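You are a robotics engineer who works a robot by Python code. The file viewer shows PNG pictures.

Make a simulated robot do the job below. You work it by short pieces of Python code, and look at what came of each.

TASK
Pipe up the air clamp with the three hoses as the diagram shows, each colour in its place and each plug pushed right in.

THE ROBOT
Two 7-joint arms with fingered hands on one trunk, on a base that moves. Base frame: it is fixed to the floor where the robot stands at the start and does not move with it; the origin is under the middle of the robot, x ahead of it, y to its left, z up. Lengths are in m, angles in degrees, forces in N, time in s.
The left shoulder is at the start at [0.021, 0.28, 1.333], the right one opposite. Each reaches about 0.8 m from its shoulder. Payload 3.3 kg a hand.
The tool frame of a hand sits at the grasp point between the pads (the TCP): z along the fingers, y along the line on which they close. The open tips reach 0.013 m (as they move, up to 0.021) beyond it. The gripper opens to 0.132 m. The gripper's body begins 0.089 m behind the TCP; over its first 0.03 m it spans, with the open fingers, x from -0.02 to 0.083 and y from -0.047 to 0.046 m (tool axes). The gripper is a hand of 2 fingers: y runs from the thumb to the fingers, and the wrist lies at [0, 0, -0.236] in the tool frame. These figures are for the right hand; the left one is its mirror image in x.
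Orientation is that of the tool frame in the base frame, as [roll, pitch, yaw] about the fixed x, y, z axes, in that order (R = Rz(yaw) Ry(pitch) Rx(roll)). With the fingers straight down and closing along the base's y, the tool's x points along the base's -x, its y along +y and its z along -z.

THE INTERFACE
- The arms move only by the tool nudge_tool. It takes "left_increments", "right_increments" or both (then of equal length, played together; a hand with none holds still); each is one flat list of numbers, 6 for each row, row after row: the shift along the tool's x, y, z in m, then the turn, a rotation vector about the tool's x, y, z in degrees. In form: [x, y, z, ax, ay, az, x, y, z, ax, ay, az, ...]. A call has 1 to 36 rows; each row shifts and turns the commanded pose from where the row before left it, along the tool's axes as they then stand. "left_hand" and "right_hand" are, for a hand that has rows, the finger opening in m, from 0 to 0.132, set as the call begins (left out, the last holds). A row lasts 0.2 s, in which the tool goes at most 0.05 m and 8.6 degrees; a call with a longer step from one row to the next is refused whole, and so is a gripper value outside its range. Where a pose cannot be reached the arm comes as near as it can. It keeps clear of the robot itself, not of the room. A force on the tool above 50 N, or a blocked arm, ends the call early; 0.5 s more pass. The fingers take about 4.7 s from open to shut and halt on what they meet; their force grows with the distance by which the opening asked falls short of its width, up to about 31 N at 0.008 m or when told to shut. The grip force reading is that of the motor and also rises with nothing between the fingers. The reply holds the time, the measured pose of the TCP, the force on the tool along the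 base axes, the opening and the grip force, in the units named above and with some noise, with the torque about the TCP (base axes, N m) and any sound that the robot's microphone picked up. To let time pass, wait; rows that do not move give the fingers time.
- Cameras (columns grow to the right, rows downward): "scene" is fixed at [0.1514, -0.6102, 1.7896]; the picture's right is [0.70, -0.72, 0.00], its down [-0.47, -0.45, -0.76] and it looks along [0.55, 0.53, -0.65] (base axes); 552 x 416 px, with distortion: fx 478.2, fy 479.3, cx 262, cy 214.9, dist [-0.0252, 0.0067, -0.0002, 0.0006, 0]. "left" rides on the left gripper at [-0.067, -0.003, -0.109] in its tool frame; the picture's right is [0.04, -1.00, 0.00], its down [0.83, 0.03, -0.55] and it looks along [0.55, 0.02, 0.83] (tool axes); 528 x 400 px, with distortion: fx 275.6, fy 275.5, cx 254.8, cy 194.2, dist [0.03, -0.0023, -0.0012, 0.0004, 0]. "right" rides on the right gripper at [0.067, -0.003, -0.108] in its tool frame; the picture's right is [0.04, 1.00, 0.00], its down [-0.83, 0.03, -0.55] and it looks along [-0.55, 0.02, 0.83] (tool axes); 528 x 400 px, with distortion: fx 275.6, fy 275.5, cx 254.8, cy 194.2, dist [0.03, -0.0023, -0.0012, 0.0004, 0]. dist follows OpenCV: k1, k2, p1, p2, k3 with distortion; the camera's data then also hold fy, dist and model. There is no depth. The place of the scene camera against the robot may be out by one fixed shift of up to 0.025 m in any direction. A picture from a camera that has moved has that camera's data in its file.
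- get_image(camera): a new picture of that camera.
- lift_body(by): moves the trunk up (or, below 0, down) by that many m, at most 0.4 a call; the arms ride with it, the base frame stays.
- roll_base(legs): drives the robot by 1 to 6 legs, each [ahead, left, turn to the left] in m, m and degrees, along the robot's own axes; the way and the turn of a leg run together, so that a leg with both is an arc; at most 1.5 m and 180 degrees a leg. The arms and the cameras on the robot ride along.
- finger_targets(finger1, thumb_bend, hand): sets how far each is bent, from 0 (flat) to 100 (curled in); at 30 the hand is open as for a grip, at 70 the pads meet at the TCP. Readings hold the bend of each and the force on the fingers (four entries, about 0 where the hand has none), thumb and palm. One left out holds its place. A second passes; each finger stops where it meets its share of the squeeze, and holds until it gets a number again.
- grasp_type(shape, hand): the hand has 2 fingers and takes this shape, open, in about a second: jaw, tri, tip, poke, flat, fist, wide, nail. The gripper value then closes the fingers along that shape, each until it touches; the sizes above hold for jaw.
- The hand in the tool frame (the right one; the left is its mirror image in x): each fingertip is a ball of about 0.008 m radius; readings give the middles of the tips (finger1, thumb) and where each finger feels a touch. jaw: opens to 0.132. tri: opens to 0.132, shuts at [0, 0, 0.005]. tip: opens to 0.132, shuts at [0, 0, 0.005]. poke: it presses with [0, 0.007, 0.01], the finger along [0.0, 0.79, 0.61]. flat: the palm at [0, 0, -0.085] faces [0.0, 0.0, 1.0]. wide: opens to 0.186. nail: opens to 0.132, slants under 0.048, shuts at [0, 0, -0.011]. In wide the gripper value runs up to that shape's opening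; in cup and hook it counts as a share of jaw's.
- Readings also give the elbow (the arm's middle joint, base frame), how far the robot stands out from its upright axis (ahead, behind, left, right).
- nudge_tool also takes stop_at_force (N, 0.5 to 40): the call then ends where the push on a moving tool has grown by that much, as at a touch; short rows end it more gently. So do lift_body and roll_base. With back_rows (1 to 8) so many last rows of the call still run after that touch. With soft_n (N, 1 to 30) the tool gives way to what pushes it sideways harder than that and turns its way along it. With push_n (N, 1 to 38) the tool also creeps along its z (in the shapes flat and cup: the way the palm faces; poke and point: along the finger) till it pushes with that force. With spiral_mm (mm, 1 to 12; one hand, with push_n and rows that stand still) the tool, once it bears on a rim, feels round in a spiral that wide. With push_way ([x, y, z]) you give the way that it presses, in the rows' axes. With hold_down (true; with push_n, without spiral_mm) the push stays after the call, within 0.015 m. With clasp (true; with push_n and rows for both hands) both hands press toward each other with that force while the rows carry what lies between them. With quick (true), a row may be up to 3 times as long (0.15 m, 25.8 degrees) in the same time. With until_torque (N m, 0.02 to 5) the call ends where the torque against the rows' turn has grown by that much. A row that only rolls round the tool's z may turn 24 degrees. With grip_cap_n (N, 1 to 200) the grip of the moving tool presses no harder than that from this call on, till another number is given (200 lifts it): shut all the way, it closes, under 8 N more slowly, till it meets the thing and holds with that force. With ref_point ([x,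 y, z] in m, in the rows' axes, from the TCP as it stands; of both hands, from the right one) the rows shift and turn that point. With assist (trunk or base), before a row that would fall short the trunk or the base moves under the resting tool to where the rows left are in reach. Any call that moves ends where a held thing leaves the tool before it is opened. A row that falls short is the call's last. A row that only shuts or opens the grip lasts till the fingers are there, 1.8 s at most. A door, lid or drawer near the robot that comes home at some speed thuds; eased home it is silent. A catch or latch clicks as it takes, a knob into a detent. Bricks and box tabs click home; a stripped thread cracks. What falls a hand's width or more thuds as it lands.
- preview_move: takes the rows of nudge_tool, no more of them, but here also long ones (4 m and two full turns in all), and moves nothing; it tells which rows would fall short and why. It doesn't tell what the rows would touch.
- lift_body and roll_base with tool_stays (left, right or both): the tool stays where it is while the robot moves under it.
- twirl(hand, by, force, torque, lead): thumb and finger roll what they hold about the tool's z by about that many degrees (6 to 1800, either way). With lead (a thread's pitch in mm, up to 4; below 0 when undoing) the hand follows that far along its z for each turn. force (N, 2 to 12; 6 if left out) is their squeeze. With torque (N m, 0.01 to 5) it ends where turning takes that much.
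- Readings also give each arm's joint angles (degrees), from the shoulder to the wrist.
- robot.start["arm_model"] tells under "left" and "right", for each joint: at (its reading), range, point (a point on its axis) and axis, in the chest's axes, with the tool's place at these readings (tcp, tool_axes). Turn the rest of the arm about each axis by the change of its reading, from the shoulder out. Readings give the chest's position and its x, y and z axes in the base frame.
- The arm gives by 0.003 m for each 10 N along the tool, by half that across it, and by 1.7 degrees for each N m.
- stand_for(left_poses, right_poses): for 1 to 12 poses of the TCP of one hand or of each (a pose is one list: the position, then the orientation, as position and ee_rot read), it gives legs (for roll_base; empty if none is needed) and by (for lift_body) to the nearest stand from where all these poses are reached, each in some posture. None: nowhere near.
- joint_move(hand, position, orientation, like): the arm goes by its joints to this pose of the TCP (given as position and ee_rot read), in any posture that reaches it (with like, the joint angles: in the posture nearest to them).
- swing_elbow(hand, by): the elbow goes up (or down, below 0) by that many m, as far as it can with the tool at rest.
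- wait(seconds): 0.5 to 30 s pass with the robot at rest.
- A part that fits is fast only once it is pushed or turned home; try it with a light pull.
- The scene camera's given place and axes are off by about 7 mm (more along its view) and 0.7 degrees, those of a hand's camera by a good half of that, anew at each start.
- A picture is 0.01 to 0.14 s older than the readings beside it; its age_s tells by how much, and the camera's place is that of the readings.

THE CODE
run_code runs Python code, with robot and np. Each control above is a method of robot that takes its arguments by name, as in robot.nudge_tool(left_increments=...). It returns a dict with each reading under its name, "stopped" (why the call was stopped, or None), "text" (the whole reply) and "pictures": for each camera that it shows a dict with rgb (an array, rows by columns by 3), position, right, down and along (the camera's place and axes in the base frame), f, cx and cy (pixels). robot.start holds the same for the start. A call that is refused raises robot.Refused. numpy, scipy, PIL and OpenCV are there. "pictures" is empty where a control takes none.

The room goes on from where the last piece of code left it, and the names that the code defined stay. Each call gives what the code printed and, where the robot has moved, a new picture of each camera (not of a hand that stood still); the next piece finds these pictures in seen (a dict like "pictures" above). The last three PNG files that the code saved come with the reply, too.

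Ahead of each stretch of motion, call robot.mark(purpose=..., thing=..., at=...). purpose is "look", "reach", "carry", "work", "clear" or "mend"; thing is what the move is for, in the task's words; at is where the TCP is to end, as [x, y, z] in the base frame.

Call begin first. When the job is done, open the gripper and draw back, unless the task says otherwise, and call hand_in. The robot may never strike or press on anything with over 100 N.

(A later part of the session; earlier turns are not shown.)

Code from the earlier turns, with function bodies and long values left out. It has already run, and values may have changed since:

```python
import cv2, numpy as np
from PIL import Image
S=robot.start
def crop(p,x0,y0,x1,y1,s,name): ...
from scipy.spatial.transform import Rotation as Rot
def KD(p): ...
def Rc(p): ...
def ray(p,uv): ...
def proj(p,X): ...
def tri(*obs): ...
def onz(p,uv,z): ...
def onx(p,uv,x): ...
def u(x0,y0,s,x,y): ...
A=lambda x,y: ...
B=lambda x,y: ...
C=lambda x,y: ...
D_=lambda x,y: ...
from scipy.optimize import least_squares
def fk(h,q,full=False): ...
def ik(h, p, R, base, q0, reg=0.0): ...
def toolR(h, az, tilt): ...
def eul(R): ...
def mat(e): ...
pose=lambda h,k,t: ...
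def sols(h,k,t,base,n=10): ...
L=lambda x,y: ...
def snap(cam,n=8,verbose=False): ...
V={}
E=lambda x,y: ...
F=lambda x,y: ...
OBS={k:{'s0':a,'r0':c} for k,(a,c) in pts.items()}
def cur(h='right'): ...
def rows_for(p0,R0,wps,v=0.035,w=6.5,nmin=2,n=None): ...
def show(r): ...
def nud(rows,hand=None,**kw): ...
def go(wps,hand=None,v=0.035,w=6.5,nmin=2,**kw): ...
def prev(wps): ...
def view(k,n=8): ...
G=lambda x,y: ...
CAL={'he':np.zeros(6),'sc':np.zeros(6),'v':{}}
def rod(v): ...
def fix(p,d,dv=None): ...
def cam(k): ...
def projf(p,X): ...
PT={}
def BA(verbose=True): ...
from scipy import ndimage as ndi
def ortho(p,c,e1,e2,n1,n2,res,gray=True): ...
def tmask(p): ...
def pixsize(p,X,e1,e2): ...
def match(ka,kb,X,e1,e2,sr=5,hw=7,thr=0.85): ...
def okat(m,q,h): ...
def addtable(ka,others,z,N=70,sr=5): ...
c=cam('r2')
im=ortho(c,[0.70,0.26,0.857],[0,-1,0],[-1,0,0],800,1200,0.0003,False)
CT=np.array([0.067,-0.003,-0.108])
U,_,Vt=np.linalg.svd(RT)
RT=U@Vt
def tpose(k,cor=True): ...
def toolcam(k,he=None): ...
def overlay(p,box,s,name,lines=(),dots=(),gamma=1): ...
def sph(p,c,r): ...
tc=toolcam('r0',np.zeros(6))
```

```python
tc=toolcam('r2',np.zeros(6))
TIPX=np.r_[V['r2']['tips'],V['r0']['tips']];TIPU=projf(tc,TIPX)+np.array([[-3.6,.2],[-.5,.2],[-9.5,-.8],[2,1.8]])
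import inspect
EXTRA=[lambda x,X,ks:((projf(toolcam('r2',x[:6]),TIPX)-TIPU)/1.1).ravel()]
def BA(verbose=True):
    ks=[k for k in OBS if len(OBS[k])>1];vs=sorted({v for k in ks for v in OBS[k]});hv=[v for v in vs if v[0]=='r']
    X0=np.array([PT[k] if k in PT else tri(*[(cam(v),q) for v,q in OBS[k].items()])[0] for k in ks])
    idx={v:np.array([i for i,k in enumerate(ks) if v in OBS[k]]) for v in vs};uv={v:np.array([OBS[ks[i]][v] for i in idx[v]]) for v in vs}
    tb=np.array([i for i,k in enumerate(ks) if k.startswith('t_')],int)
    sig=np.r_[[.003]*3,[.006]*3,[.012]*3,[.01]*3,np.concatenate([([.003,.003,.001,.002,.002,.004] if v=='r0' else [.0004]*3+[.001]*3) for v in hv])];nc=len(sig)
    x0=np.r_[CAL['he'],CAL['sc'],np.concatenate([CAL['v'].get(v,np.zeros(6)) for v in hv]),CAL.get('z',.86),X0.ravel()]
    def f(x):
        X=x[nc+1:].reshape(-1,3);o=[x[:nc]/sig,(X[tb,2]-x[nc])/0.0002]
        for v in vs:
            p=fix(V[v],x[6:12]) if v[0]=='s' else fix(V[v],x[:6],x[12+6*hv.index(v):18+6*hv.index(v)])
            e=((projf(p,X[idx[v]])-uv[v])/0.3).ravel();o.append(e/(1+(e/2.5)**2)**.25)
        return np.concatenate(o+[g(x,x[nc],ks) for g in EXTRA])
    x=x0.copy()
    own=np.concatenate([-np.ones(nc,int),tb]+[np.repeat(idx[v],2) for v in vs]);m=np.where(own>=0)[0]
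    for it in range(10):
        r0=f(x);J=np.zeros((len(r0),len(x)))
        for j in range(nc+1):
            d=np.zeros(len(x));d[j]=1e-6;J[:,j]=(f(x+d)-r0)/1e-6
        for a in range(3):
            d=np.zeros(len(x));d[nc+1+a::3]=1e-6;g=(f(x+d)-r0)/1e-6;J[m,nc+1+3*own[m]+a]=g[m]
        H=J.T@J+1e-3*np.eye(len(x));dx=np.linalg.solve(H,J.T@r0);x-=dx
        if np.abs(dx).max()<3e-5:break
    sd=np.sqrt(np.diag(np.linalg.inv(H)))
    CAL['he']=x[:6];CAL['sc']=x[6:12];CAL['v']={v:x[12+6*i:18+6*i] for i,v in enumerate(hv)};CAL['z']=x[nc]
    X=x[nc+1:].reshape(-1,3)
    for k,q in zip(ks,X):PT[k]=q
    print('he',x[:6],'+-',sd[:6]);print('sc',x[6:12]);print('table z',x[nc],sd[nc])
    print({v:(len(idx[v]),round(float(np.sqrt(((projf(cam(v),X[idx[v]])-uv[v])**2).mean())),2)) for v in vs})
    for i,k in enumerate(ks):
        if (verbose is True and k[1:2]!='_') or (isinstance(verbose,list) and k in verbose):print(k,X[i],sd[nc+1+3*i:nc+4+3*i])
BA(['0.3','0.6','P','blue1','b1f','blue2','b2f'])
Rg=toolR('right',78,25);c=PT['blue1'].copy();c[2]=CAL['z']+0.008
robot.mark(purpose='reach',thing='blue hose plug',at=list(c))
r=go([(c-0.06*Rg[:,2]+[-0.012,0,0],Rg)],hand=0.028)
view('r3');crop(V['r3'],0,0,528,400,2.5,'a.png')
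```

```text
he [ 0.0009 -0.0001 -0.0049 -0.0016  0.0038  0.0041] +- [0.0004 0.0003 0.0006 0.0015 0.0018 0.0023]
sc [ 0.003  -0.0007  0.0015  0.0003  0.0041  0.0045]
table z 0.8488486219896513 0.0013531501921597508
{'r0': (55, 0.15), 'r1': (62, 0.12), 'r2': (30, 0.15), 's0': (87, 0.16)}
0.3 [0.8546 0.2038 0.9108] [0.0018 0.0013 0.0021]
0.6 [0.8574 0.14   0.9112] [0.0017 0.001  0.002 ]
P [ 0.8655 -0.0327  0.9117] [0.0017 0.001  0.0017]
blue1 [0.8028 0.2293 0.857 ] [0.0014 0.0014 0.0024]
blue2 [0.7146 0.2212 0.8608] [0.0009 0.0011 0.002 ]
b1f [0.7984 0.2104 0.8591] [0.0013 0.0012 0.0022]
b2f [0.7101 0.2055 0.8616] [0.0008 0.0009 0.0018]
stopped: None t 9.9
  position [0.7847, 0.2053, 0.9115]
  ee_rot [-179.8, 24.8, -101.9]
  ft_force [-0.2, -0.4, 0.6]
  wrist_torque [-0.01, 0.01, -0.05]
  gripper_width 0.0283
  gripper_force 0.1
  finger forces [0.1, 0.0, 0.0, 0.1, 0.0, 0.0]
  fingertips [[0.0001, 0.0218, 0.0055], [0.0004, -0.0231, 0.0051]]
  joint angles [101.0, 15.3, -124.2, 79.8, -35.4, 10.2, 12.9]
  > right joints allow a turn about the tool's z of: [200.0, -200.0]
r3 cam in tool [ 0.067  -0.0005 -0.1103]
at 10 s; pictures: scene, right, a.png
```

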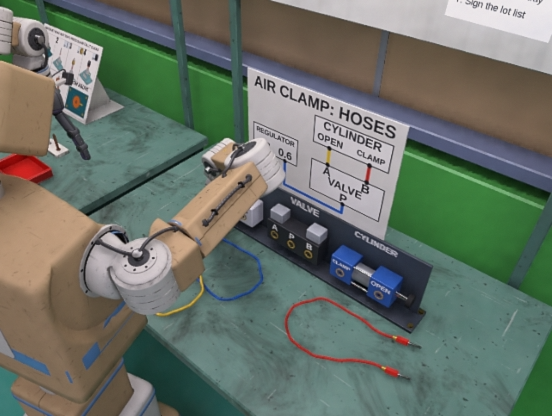

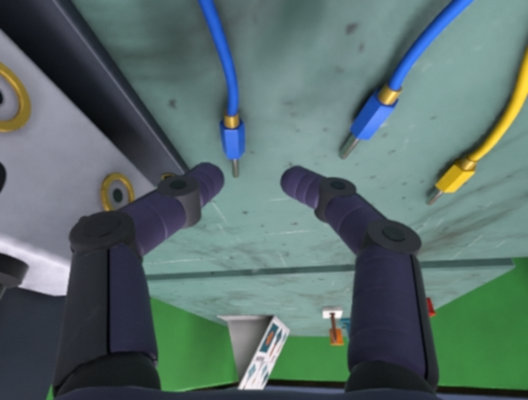

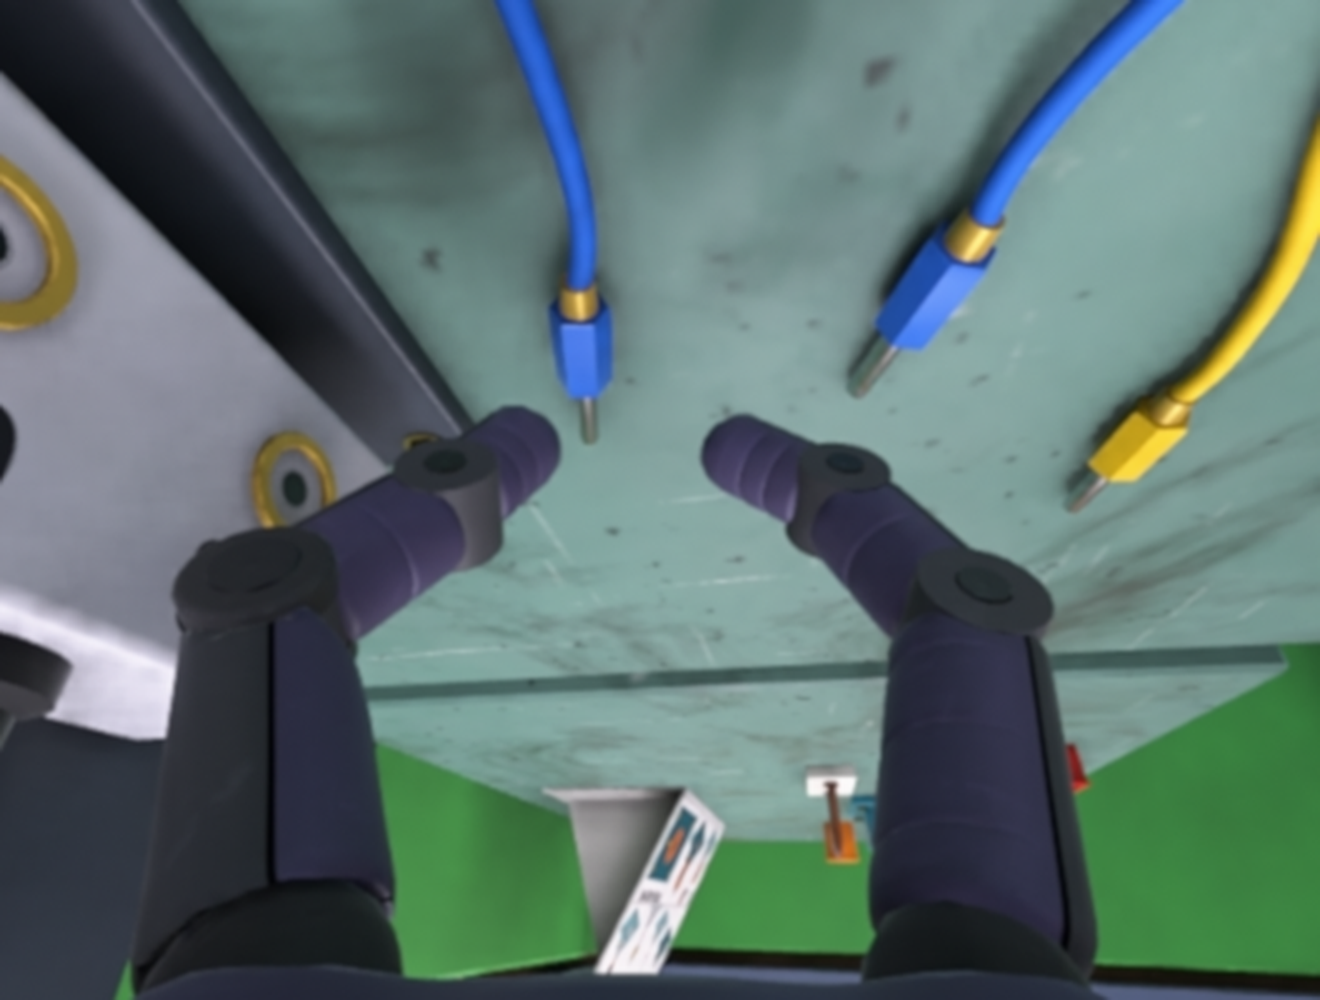

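```python
OBS['0.3']['r3']=G(294,489)
addtable('r3',['r2','r1'],CAL['z'],sr=4)
BA(['0.3','0.6','P','blue1','b1f','blue2','b2f'])
print(tpose('r3'),CAL['v']['r3'])
crop(V['r3'],200,70,420,190,6,'a.png')
crop(V['r3'],205,105,265,185,12,'b.png')
crop(V['r3'],330,75,410,165,12,'c.png')
```

```text
r3 table features 14
he [ 0.0008 -0.0001 -0.0052 -0.0012  0.005   0.004 ] +- [0.0004 0.0003 0.0006 0.0012 0.0016 0.002 ]
sc [ 0.0026 -0.0013  0.005   0.0004  0.0032  0.0042]
table z 0.8511332623688119 0.0007726955668741156
{'r0': (55, 0.15), 'r1': (73, 0.12), 'r2': (40, 0.15), 'r3': (15, 0.06), 's0': (87, 0.17)}
0.3 [0.852  0.2034 0.9134] [0.0008 0.0009 0.0008]
0.6 [0.8554 0.1402 0.9131] [0.0015 0.0009 0.0018]
P [ 0.8636 -0.0319  0.9137] [0.0014 0.0009 0.0014]
blue1 [0.8011 0.229  0.8591] [0.0012 0.0012 0.0021]
blue2 [0.7134 0.2211 0.8626] [0.0007 0.001  0.0017]
b1f [0.7968 0.2102 0.8612] [0.0011 0.0011 0.0019]
b2f [0.709  0.2054 0.8635] [0.0006 0.0008 0.0015]
(array([0.782 , 0.2048, 0.9135]), array([[-0.1858, -0.9786,  0.0881],
       [-0.8879,  0.2056,  0.4116],
       [-0.4209, -0.0017, -0.9071]])) [ 0.0002 -0.0003 -0.0002 -0.0006 -0.0001 -0.0007]
at 10 s; pictures: a.png, b.png, c.png
```

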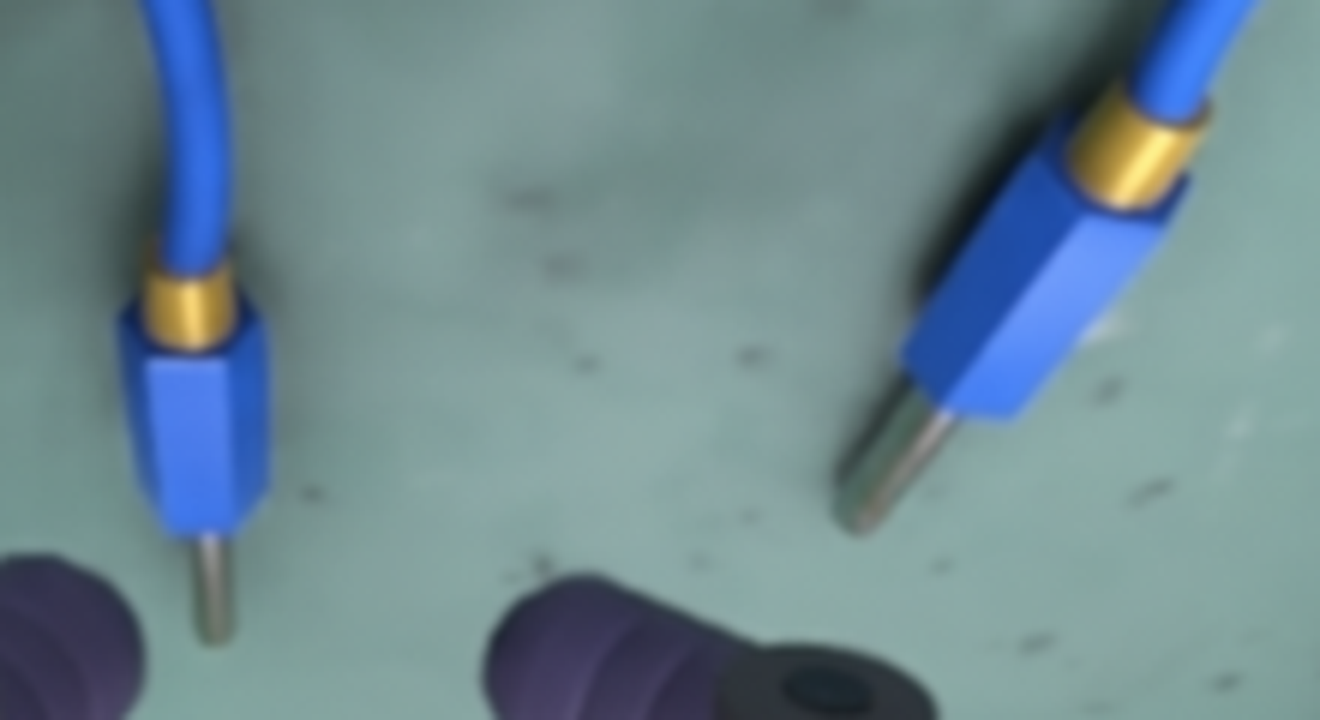

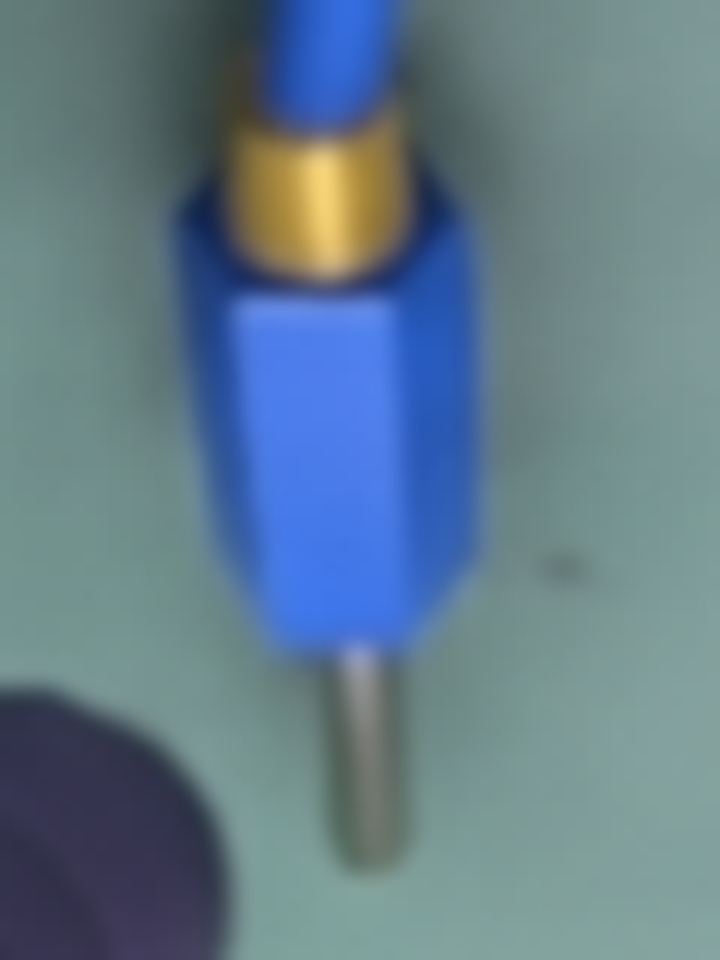

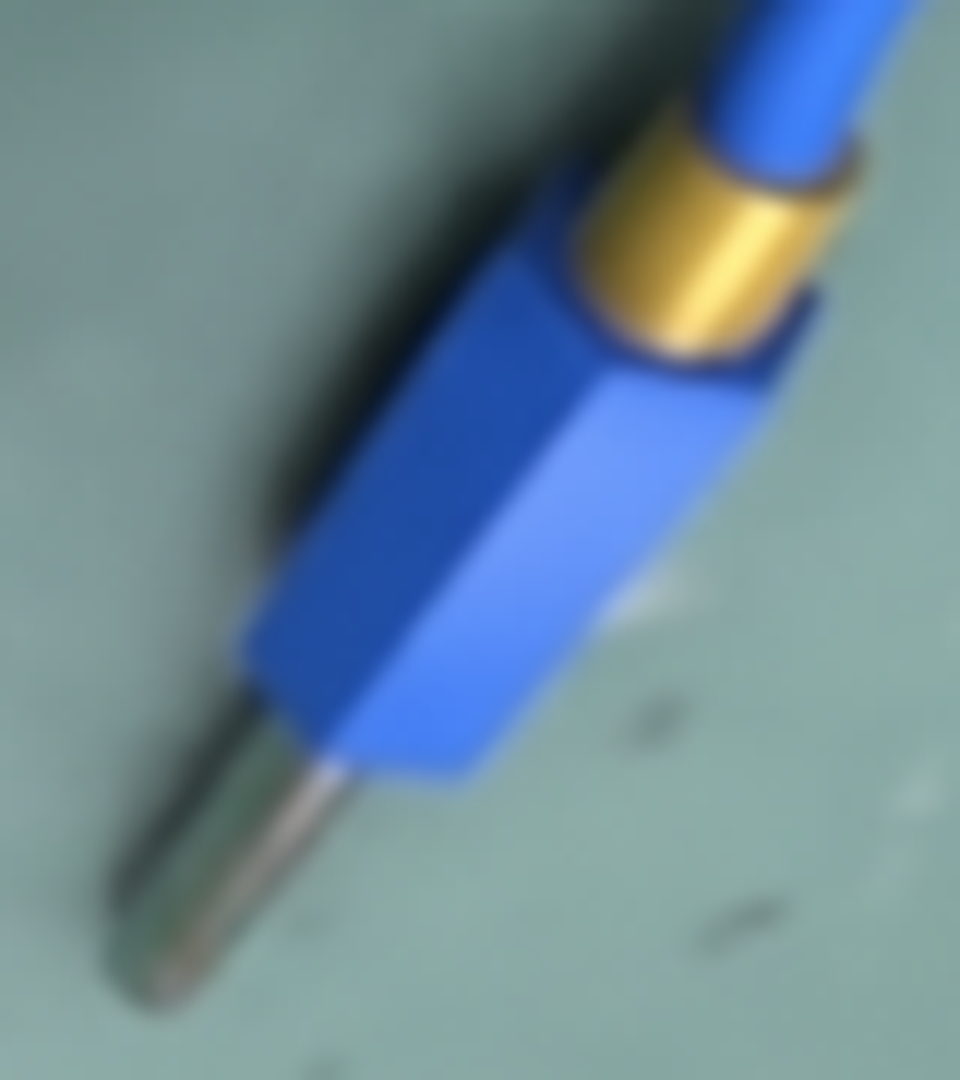

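```python
PM={'L':0.028,'R':0.008,'tip':0.040,'rs':0.0027,'fl':0.008,'rf':0.005}
def pR(x): return Rot.from_euler('ZYX',[x[3],-x[4],x[5]],degrees=True).as_matrix()  # az, elevation, roll
def pv(x,s,r,ph):
    ph=np.radians(np.atleast_1d(ph));return x[:3]+np.c_[np.full(len(ph),s),r*np.cos(ph),r*np.sin(ph)]@pR(x).T
def pluglines(p,x,M=PM):
    h=np.arange(7)*60;c=np.linspace(0,360,30);l=[pv(x,-M['L']/2,M['R'],h),pv(x,M['L']/2,M['R'],h),pv(x,M['tip'],M['rs'],c),pv(x,-M['L']/2-M['fl'],M['rf'],c)]
    l+=[np.array([a,b]) for a,b in zip(l[0],l[1])]+[np.r_[pv(x,M['L']/2,M['rs'],a),pv(x,M['tip'],M['rs'],a)] for a in (0,180)]
    return [projf(p,q) for q in l]
b_=lambda x,y:u(205,105,12,x,y);c_=lambda x,y:u(330,75,12,x,y);a_=lambda x,y:u(190,50,8,x,y)
K1=[('r3',-1,60,b_(395,297)),('r3',-1,120,b_(232,297)),('r3',-1,180,b_(170,215)),('r3',-1,0,b_(477,220)),('r3',1,60,b_(412,648)),('r3',1,120,b_(272,652)),('r3',1,0,b_(484,560)),('r3',1,180,b_(218,550)),('r2',1,120,a_(304,668)),('r2',1,0,a_(368,617)),('r2',-1,120,a_(221,541)),('r2',-1,60,a_(272,515))]
K2=[('r3',-1,60,c_(775,398)),('r3',-1,120,c_(610,370)),('r3',-1,180,c_(510,245)),('r3',-1,0,c_(825,288)),('r3',1,60,c_(468,783)),('r3',1,120,c_(322,762)),('r3',1,180,c_(237,655)),('r2',1,120,a_(740,382)),('r2',1,60,a_(795,372)),('r2',-1,120,a_(708,213)),('r2',-1,60,a_(767,203))]
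c3={k:cam(k) for k in ('r2','r3')}
def f(y):
    o=[]
    for x,K in ((y[:6],K1),(y[6:12],K2)):
        for v,s,ph,q in K:o.append(projf(c3[v],pv(x,s*y[12]/2,y[13],ph))[0]-q)
    return np.ravel(o)
res=least_squares(f,np.r_[PT['blue1'],78,0,0,PT['blue2'],73,0,0,.028,.008],x_scale=[.001]*3+[1]*3+[.001]*3+[1]*3+[.001]*2);print(res.x,res.fun.std())
xb1,xb2=res.x[:6],res.x[6:12];PM['L'],PM['R']=res.x[12:]
overlay(c3['r3'],(200,70,420,190),6,'a.png',pluglines(c3['r3'],xb1)+pluglines(c3['r3'],xb2))
overlay(c3['r2'],(190,50,330,160),8,'b.png',pluglines(c3['r2'],xb1)+pluglines(c3['r2'],xb2))
tc=toolcam('r3')
for n,q,x in [('tipinL',(560,447),0),('tipinR',(701,455),0),('pipoutL',(173,592),.009),('pipoutR',(1054,607),.009),('proxL',(138,960),0.003)]:print(n,onx(tc,G(*q),x))
```

```text
[ 0.8008  0.2285  0.8577 79.8205  1.1258  0.0715  0.714   0.2217  0.8589
 71.6919 -2.8832  0.9843  0.027   0.0079] 0.34972062545259874
tipinL [ 0.     -0.0145  0.0064]
tipinR [0.     0.0136 0.005 ]
pipoutL [ 0.009  -0.0572 -0.0474]
pipoutR [ 0.009   0.0545 -0.0459]
proxL [ 0.003  -0.0411 -0.0851]
at 10 s; pictures: a.png, b.png
```

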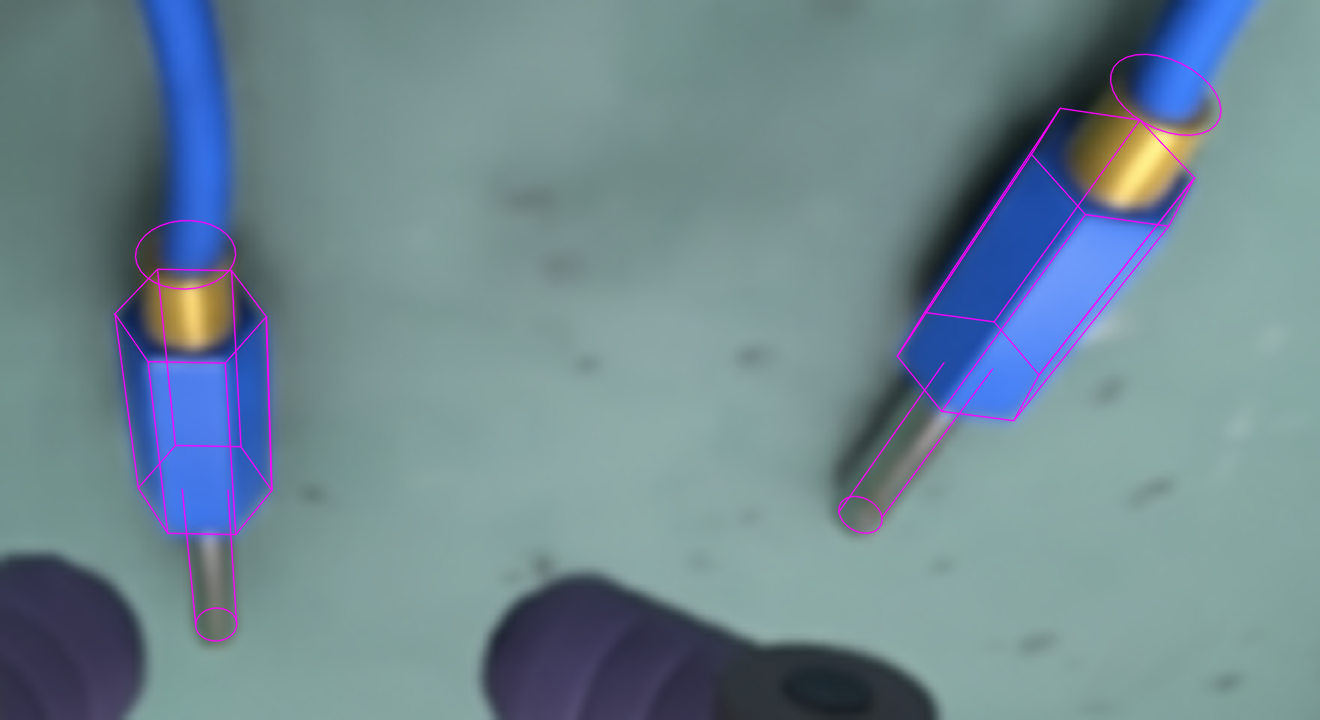

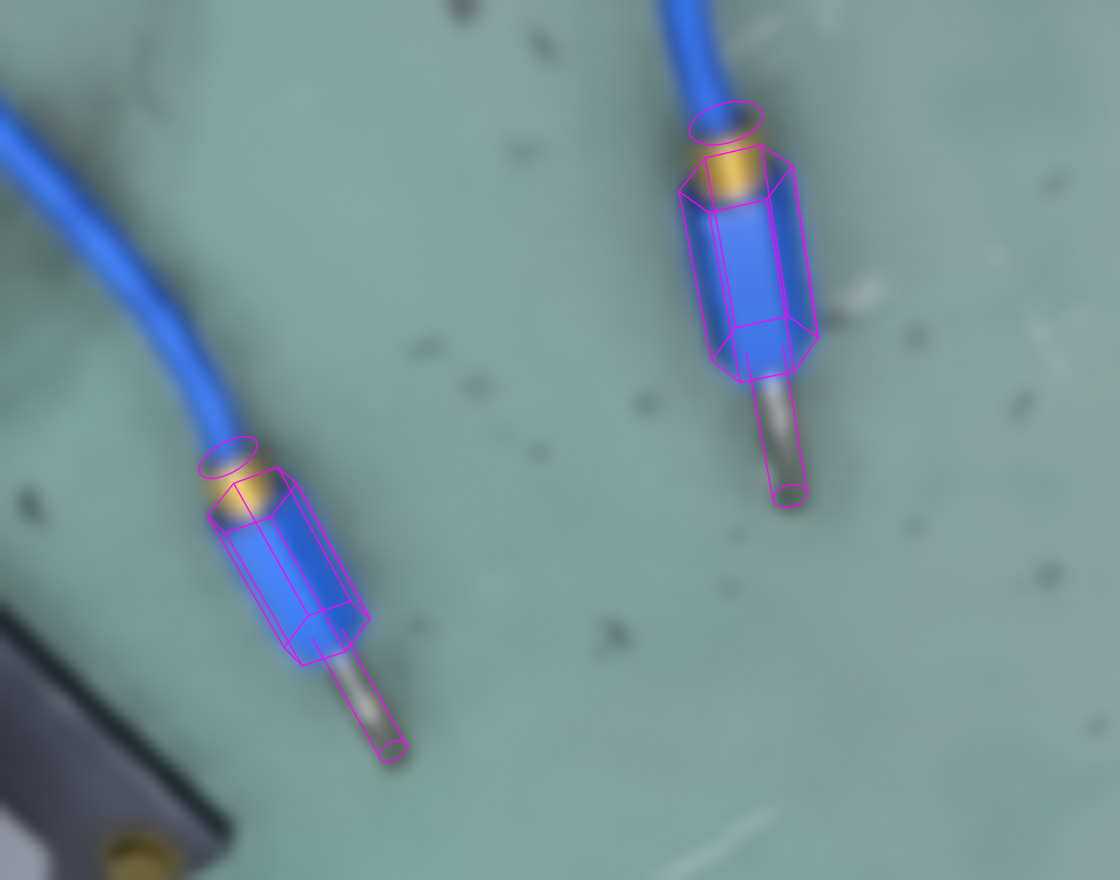

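```python
PM.update(tip=0.041,rs=0.0025,rf=0.0046)
def cur(h='right'):
    p=robot.get_image(camera='right')['pictures']['right'];U,_,Vt=np.linalg.svd(Rc(p));R=U@Vt@RT.T
    return p['position']-R@CT,R
def axis(az,el=0): return np.array([np.cos(np.radians(az))*np.cos(np.radians(el)),np.sin(np.radians(az))*np.cos(np.radians(el)),np.sin(np.radians(el))])
TM=np.array([0,-0.0005,0.0053])
def lin(R,d,n): return np.tile(np.r_[R.T@np.array(d,float)/n,0,0,0],(n,1))
a=axis(79);left=np.cross([0,0,1],a)
Rg=rod(-a*np.radians(2.0))@toolR('right',79,25);print(Rg[:,2],Rg[:,1])
g=xb1[:3]+0.004*left-0.001*a;g[2]=CAL['z']+0.0080
pg=g-Rg@TM;print(pg,'knuckle',pg+Rg@[0,-0.057,-0.047])
p,R=cur()
rows=np.r_[rows_for(p,R,[(pg+[-0.001,-0.006,0.022],Rg),(pg+[0,0,0.004],Rg)],v=0.008),lin(Rg,[0,0,-0.004],4)]
r=nud(rows,stop_at_force=4)
view('r4');print(cur());crop(V['r4'],100,80,400,300,4,'a.png')
```

```text
[ 0.1117  0.4088 -0.9058] [-0.981   0.1907 -0.0349]
[0.7956 0.2262 0.8639] knuckle [0.8463 0.1961 0.9085]
stopped: stopped in row 13 (right hand): the force on the tool changed by as much as was asked; the commanded pose now lies on the row's line, as far along as the tool got t 14.0
  position [0.7992, 0.2268, 0.867]
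  ee_rot [-178.2, 24.9, -99.9]
  ft_force [0.8, -0.6, 2.6]
  wrist_torque [0.0, 0.05, -0.02]
  gripper_width 0.0274
  gripper_force 0.1
  finger forces [2.4, 0.0, 0.1, 0.0, 0.0, 0.0]
  fingertips [[0.0001, 0.0218, 0.0055], [0.0004, -0.0231, 0.0051]]
  joint angles [93.3, 8.8, -126.0, 66.7, -32.0, 11.3, 8.1]
  > right_touch: [[0.0049, 0.0205, 0.0145], -]
  > right joints allow a turn about the tool's z of: [270.0, -190.0]
  > stopped in row 13 (right hand): the force on the tool changed by as much as was asked; the commanded pose now lies on the row's line, as far along as the tool got
r4 cam in tool [ 0.067 -0.003 -0.108]
(array([0.7977, 0.2263, 0.8664]), array([[-0.1571, -0.9819,  0.1058],
       [-0.8929,  0.187 ,  0.4097],
       [-0.4221, -0.0301, -0.9061]]))
at 14 s; pictures: scene, right, a.png
```

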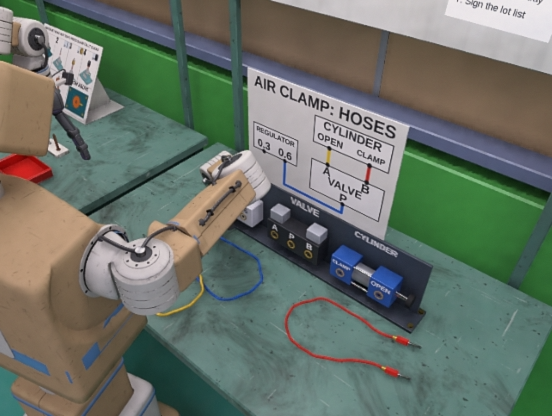

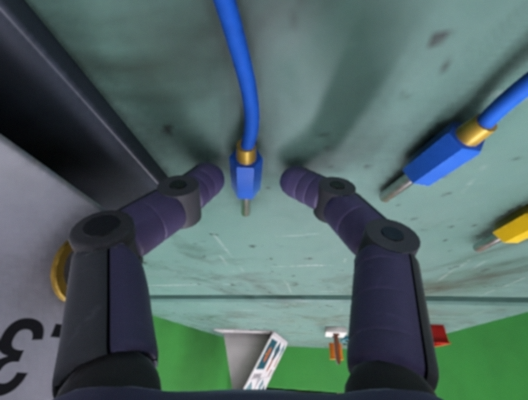

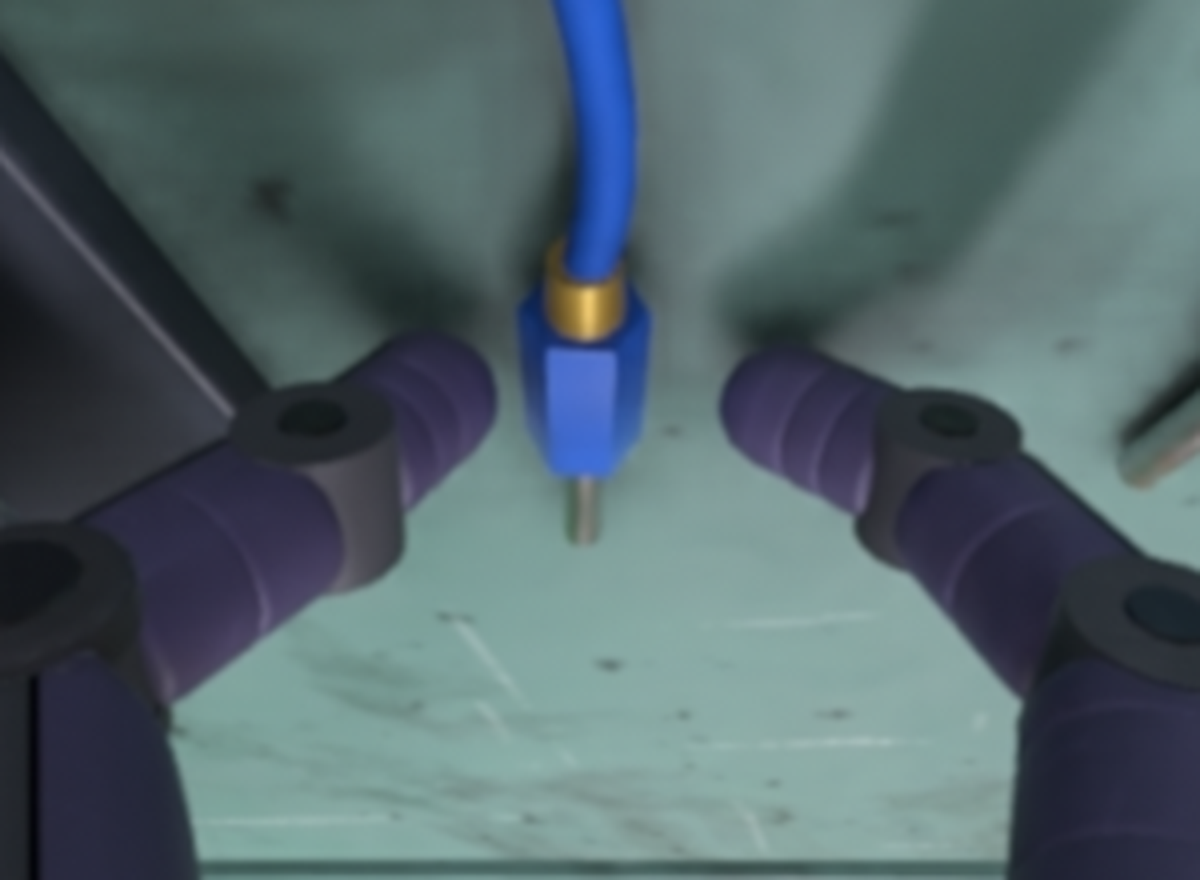

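```python
r=nud(np.zeros((2,6)),hand=0.0,grip_cap_n=12)
view('r5');print(cur());crop(V['r5'],190,120,320,240,9,'a.png')
```

```text
stopped: None t 15.4
  position [0.7993, 0.2271, 0.867]
  ee_rot [-177.9, 24.9, -99.9]
  ft_force [-0.3, -0.4, 2.9]
  wrist_torque [0.01, 0.01, -0.02]
  gripper_width 0.0083
  gripper_force 4.9
  finger forces [4.6, 0.1, 0.0, 0.1, 5.2, 0.0]
  fingertips [[0.0002, 0.013, 0.0052], [0.0005, -0.0123, 0.0051]]
  joint angles [93.3, 8.8, -126.0, 66.8, -32.0, 11.1, 8.1]
  > right_mean force: [-0.2, -0.03, 2.2]
  > right_touch: [[0.001, 0.0083, 0.008], [0.0009, -0.0067, 0.0076]]
  > right joints allow a turn about the tool's z of: [270.0, -190.0]
r5 cam in tool [ 0.067 -0.003 -0.108]
(array([0.7978, 0.2266, 0.8664]), array([[-0.1563, -0.9818,  0.1077],
       [-0.8929,  0.1871,  0.4096],
       [-0.4223, -0.0322, -0.9059]]))
at 15 s; pictures: scene, right, a.png
```

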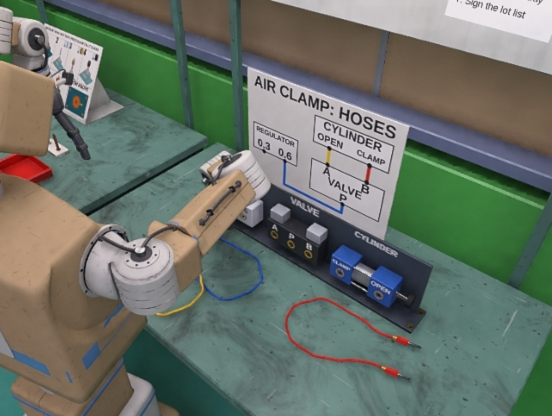

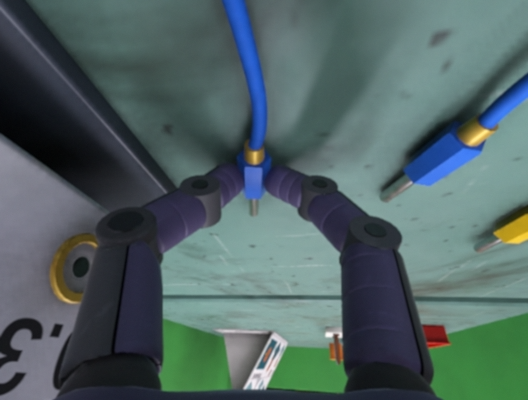

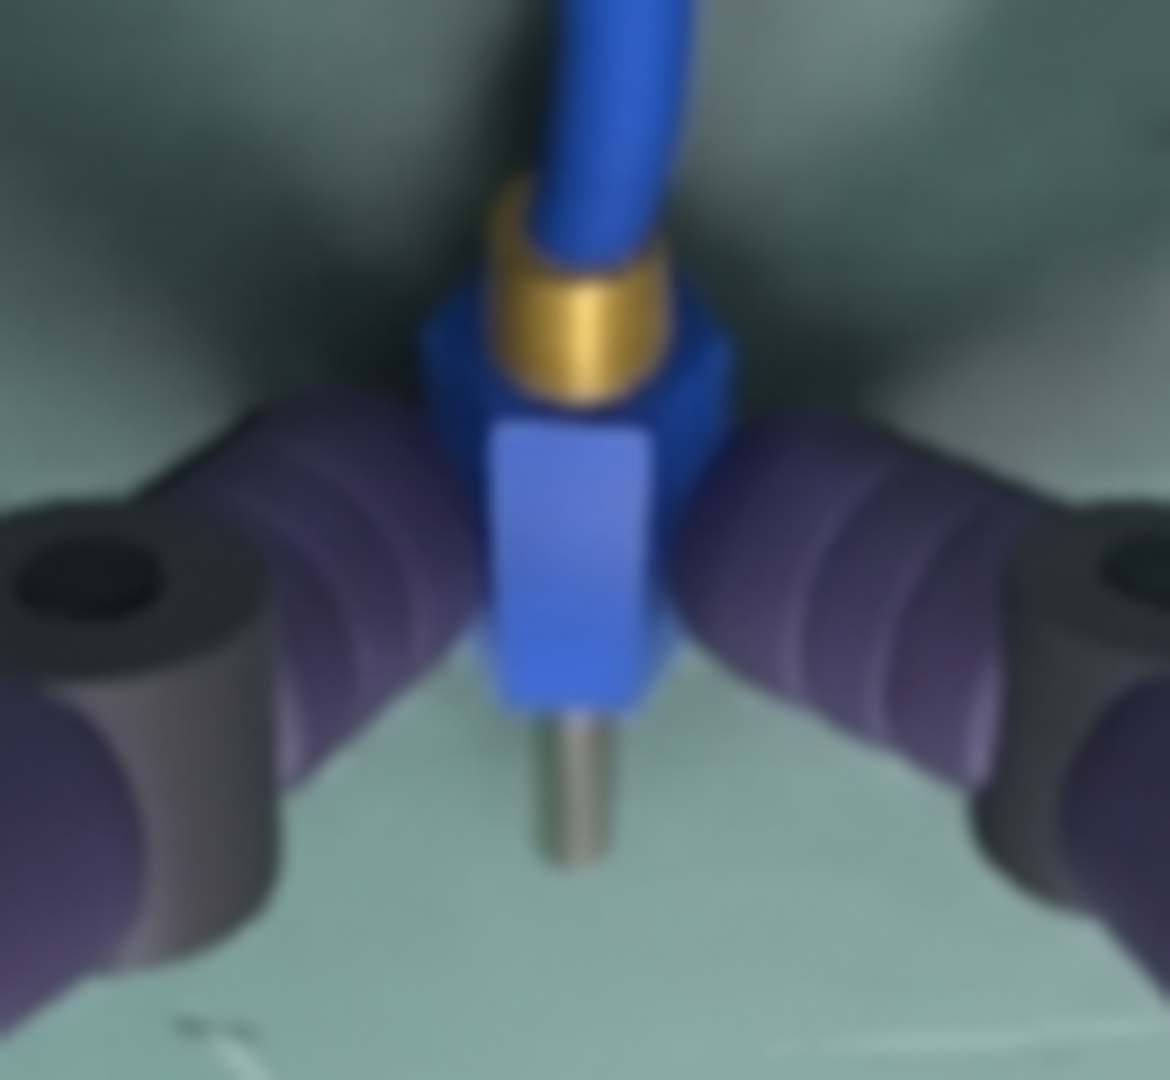

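```python
def fitplug(p,K,x0,tip=None,prior=None):
    def f(x):
        o=[(projf(p,pv(x,s*PM['L']/2,PM['R'],ph))[0]-q)/0.4 for s,ph,q in K]
        if tip is not None:
            c=projf(p,pv(x,PM['tip'],PM['rs'],np.arange(0,360,10)));m=c.mean(0);d=m-projf(p,x[:3])[0];d/=np.linalg.norm(d)
            o.append((m+d*((c-m)@d).max()-tip)/0.3)
        if prior is not None:o.append(np.atleast_1d(prior(x)))
        return np.concatenate(o)
    r=least_squares(f,x0,x_scale=[.001]*3+[1]*3);sd=np.sqrt(np.diag(np.linalg.inv(r.jac.T@r.jac)));print('plug',r.x,'+-',sd,'rms',r.fun.std().round(2));return r.x
RH=toolR('right',0,25)   # 'level hand frame': x along the plug, z up
def hcam(k):
    q=toolcam(k);q['position']=RH@q['position'];q['right'],q['down'],q['along']=(RH@Rc(q)).T;return q
H=lambda x,y:u(190,120,9,x,y)
xh=fitplug(hcam('r5'),[(-1,60,H(651,430)),(-1,120,H(489,422)),(-1,180,H(418,340)),(-1,0,H(737,352)),(1,60,H(640,712)),(1,120,H(505,708))],np.array([0,0,-.008,0,0,0]),H(572,873))
print('tips',V['r5']['tips']@RH.T)
r=nud(np.zeros((3,6)))
```

```text
plug [ 0.0054  0.0005 -0.011   1.762   1.968   1.643 ] +- [0.0012 0.0001 0.0008 0.1991 0.4342 0.797 ] rms 2.12
tips [[ 0.002   0.013  -0.0048]
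 [ 0.0017 -0.0123 -0.0048]]
stopped: None t 16.1
  position [0.7993, 0.2271, 0.867]
  ee_rot [-177.9, 24.9, -99.9]
  ft_force [-0.2, -0.4, 2.1]
  wrist_torque [-0.01, 0.02, -0.02]
  gripper_width 0.008
  gripper_force 4.4
  finger forces [4.7, 0.1, 0.0, 0.1, 5.3, 0.0]
  fingertips [[0.0002, 0.013, 0.0052], [0.0005, -0.0123, 0.0051]]
  joint angles [93.3, 8.8, -126.0, 66.8, -32.0, 11.1, 8.1]
  > right_mean force: [0.71, -0.15, 2.09]
  > right_touch: [[0.0007, 0.0081, 0.0086], [0.0012, -0.0067, 0.0064]]
  > right joints allow a turn about the tool's z of: [270.0, -190.0]
at 16 s; pictures: scene
```

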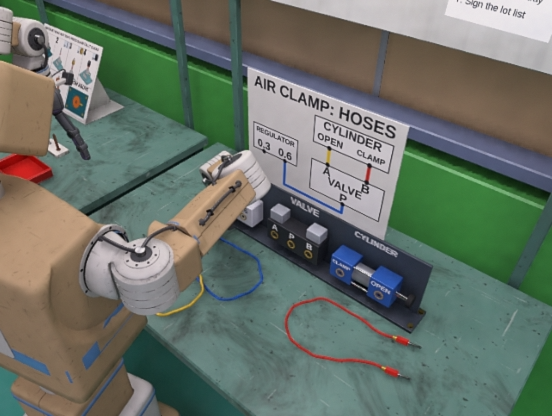

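```python
r=nud(np.zeros((3,6)),hand=0.0,grip_cap_n=30)
view('r6');print(cur());crop(V['r6'],190,120,320,240,9,'a.png');print(r['right_bend'])
```

```text
stopped: None t 16.8
  position [0.7993, 0.2271, 0.867]
  ee_rot [-177.9, 24.9, -99.9]
  ft_force [0.3, 0.0, 2.4]
  wrist_torque [0.02, 0.0, 0.04]
  gripper_width 0.008
  gripper_force 5.2
  finger forces [4.7, 0.0, 0.1, 0.0, 5.3, 0.0]
  fingertips [[0.0002, 0.013, 0.0052], [0.0005, -0.0123, 0.0051]]
  joint angles [93.3, 8.8, -126.0, 66.9, -32.0, 11.1, 8.1]
  > right_mean force: [0.19, -0.43, 1.94]
  > right_touch: [[0.001, 0.008, 0.0081], [0.001, -0.0068, 0.0078]]
  > right joints allow a turn about the tool's z of: [270.0, -190.0]
r6 cam in tool [ 0.067 -0.003 -0.108]
(array([0.7977, 0.2266, 0.8663]), array([[-0.1563, -0.9818,  0.1075],
       [-0.8929,  0.187 ,  0.4095],
       [-0.4222, -0.032 , -0.906 ]]))
[67.0, 68.0]
at 17 s; pictures: scene, a.png
```

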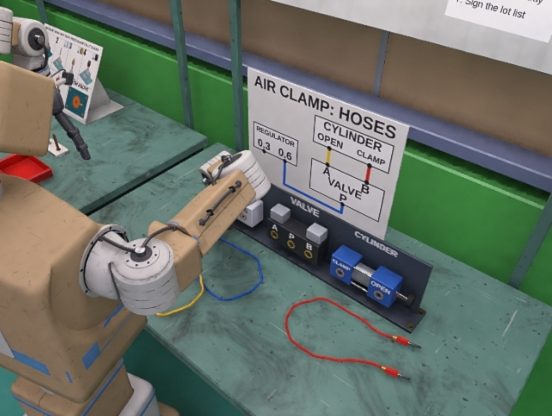

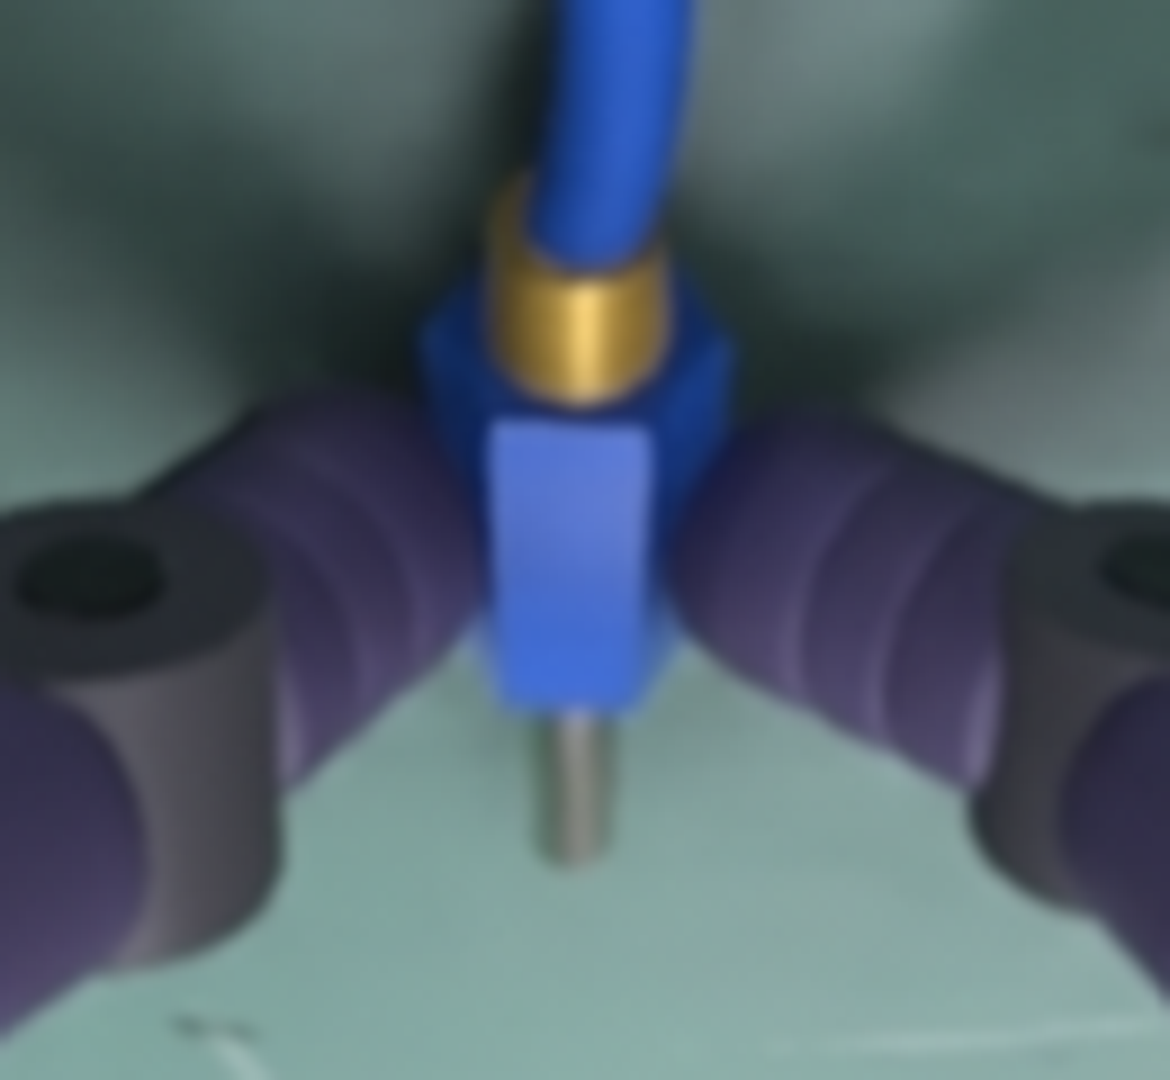

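```python
robot.mark(purpose='carry',thing='blue hose plug to valve port P',at=[0.793,-0.035,0.924])
p,R=cur()
r=go([(p+[-0.002,0,0.02],R),(p+[-0.015,-0.02,0.05],toolR('right',70,25))],v=0.012,w=4)
view('r7');print(cur());crop(V['r7'],190,120,320,240,9,'a.png')
```

```text
stopped: stopped in row 4 (right hand): the held thing left the tool; the commanded pose is now the measured one t 17.9
  position [0.7934, 0.2229, 0.8967]
  ee_rot [-177.8, 25.0, -101.2]
  ft_force [0.4, 0.3, -1.3]
  wrist_torque [0.01, 0.01, 0.01]
  gripper_width 0.0
  gripper_force 9.8
  finger forces [0.1, 0.0, 0.0, 0.0, 0.0, 0.0]
  fingertips [[-0.0004, 0.0078, 0.0053], [-0.0003, -0.0068, 0.005]]
  joint angles [97.6, 11.3, -123.7, 73.4, -35.2, 9.3, 11.1]
  > right joints allow a turn about the tool's z of: [250.0, -200.0]
  > stopped in row 4 (right hand): the held thing left the tool; the commanded pose is now the measured one
r7 cam in tool [ 0.067 -0.003 -0.108]
(array([0.7913, 0.2223, 0.8963]), array([[-0.1758, -0.9776,  0.1155],
       [-0.8891,  0.208 ,  0.4076],
       [-0.4225, -0.031 , -0.9058]]))
at 18 s; pictures: scene, right, a.png
```

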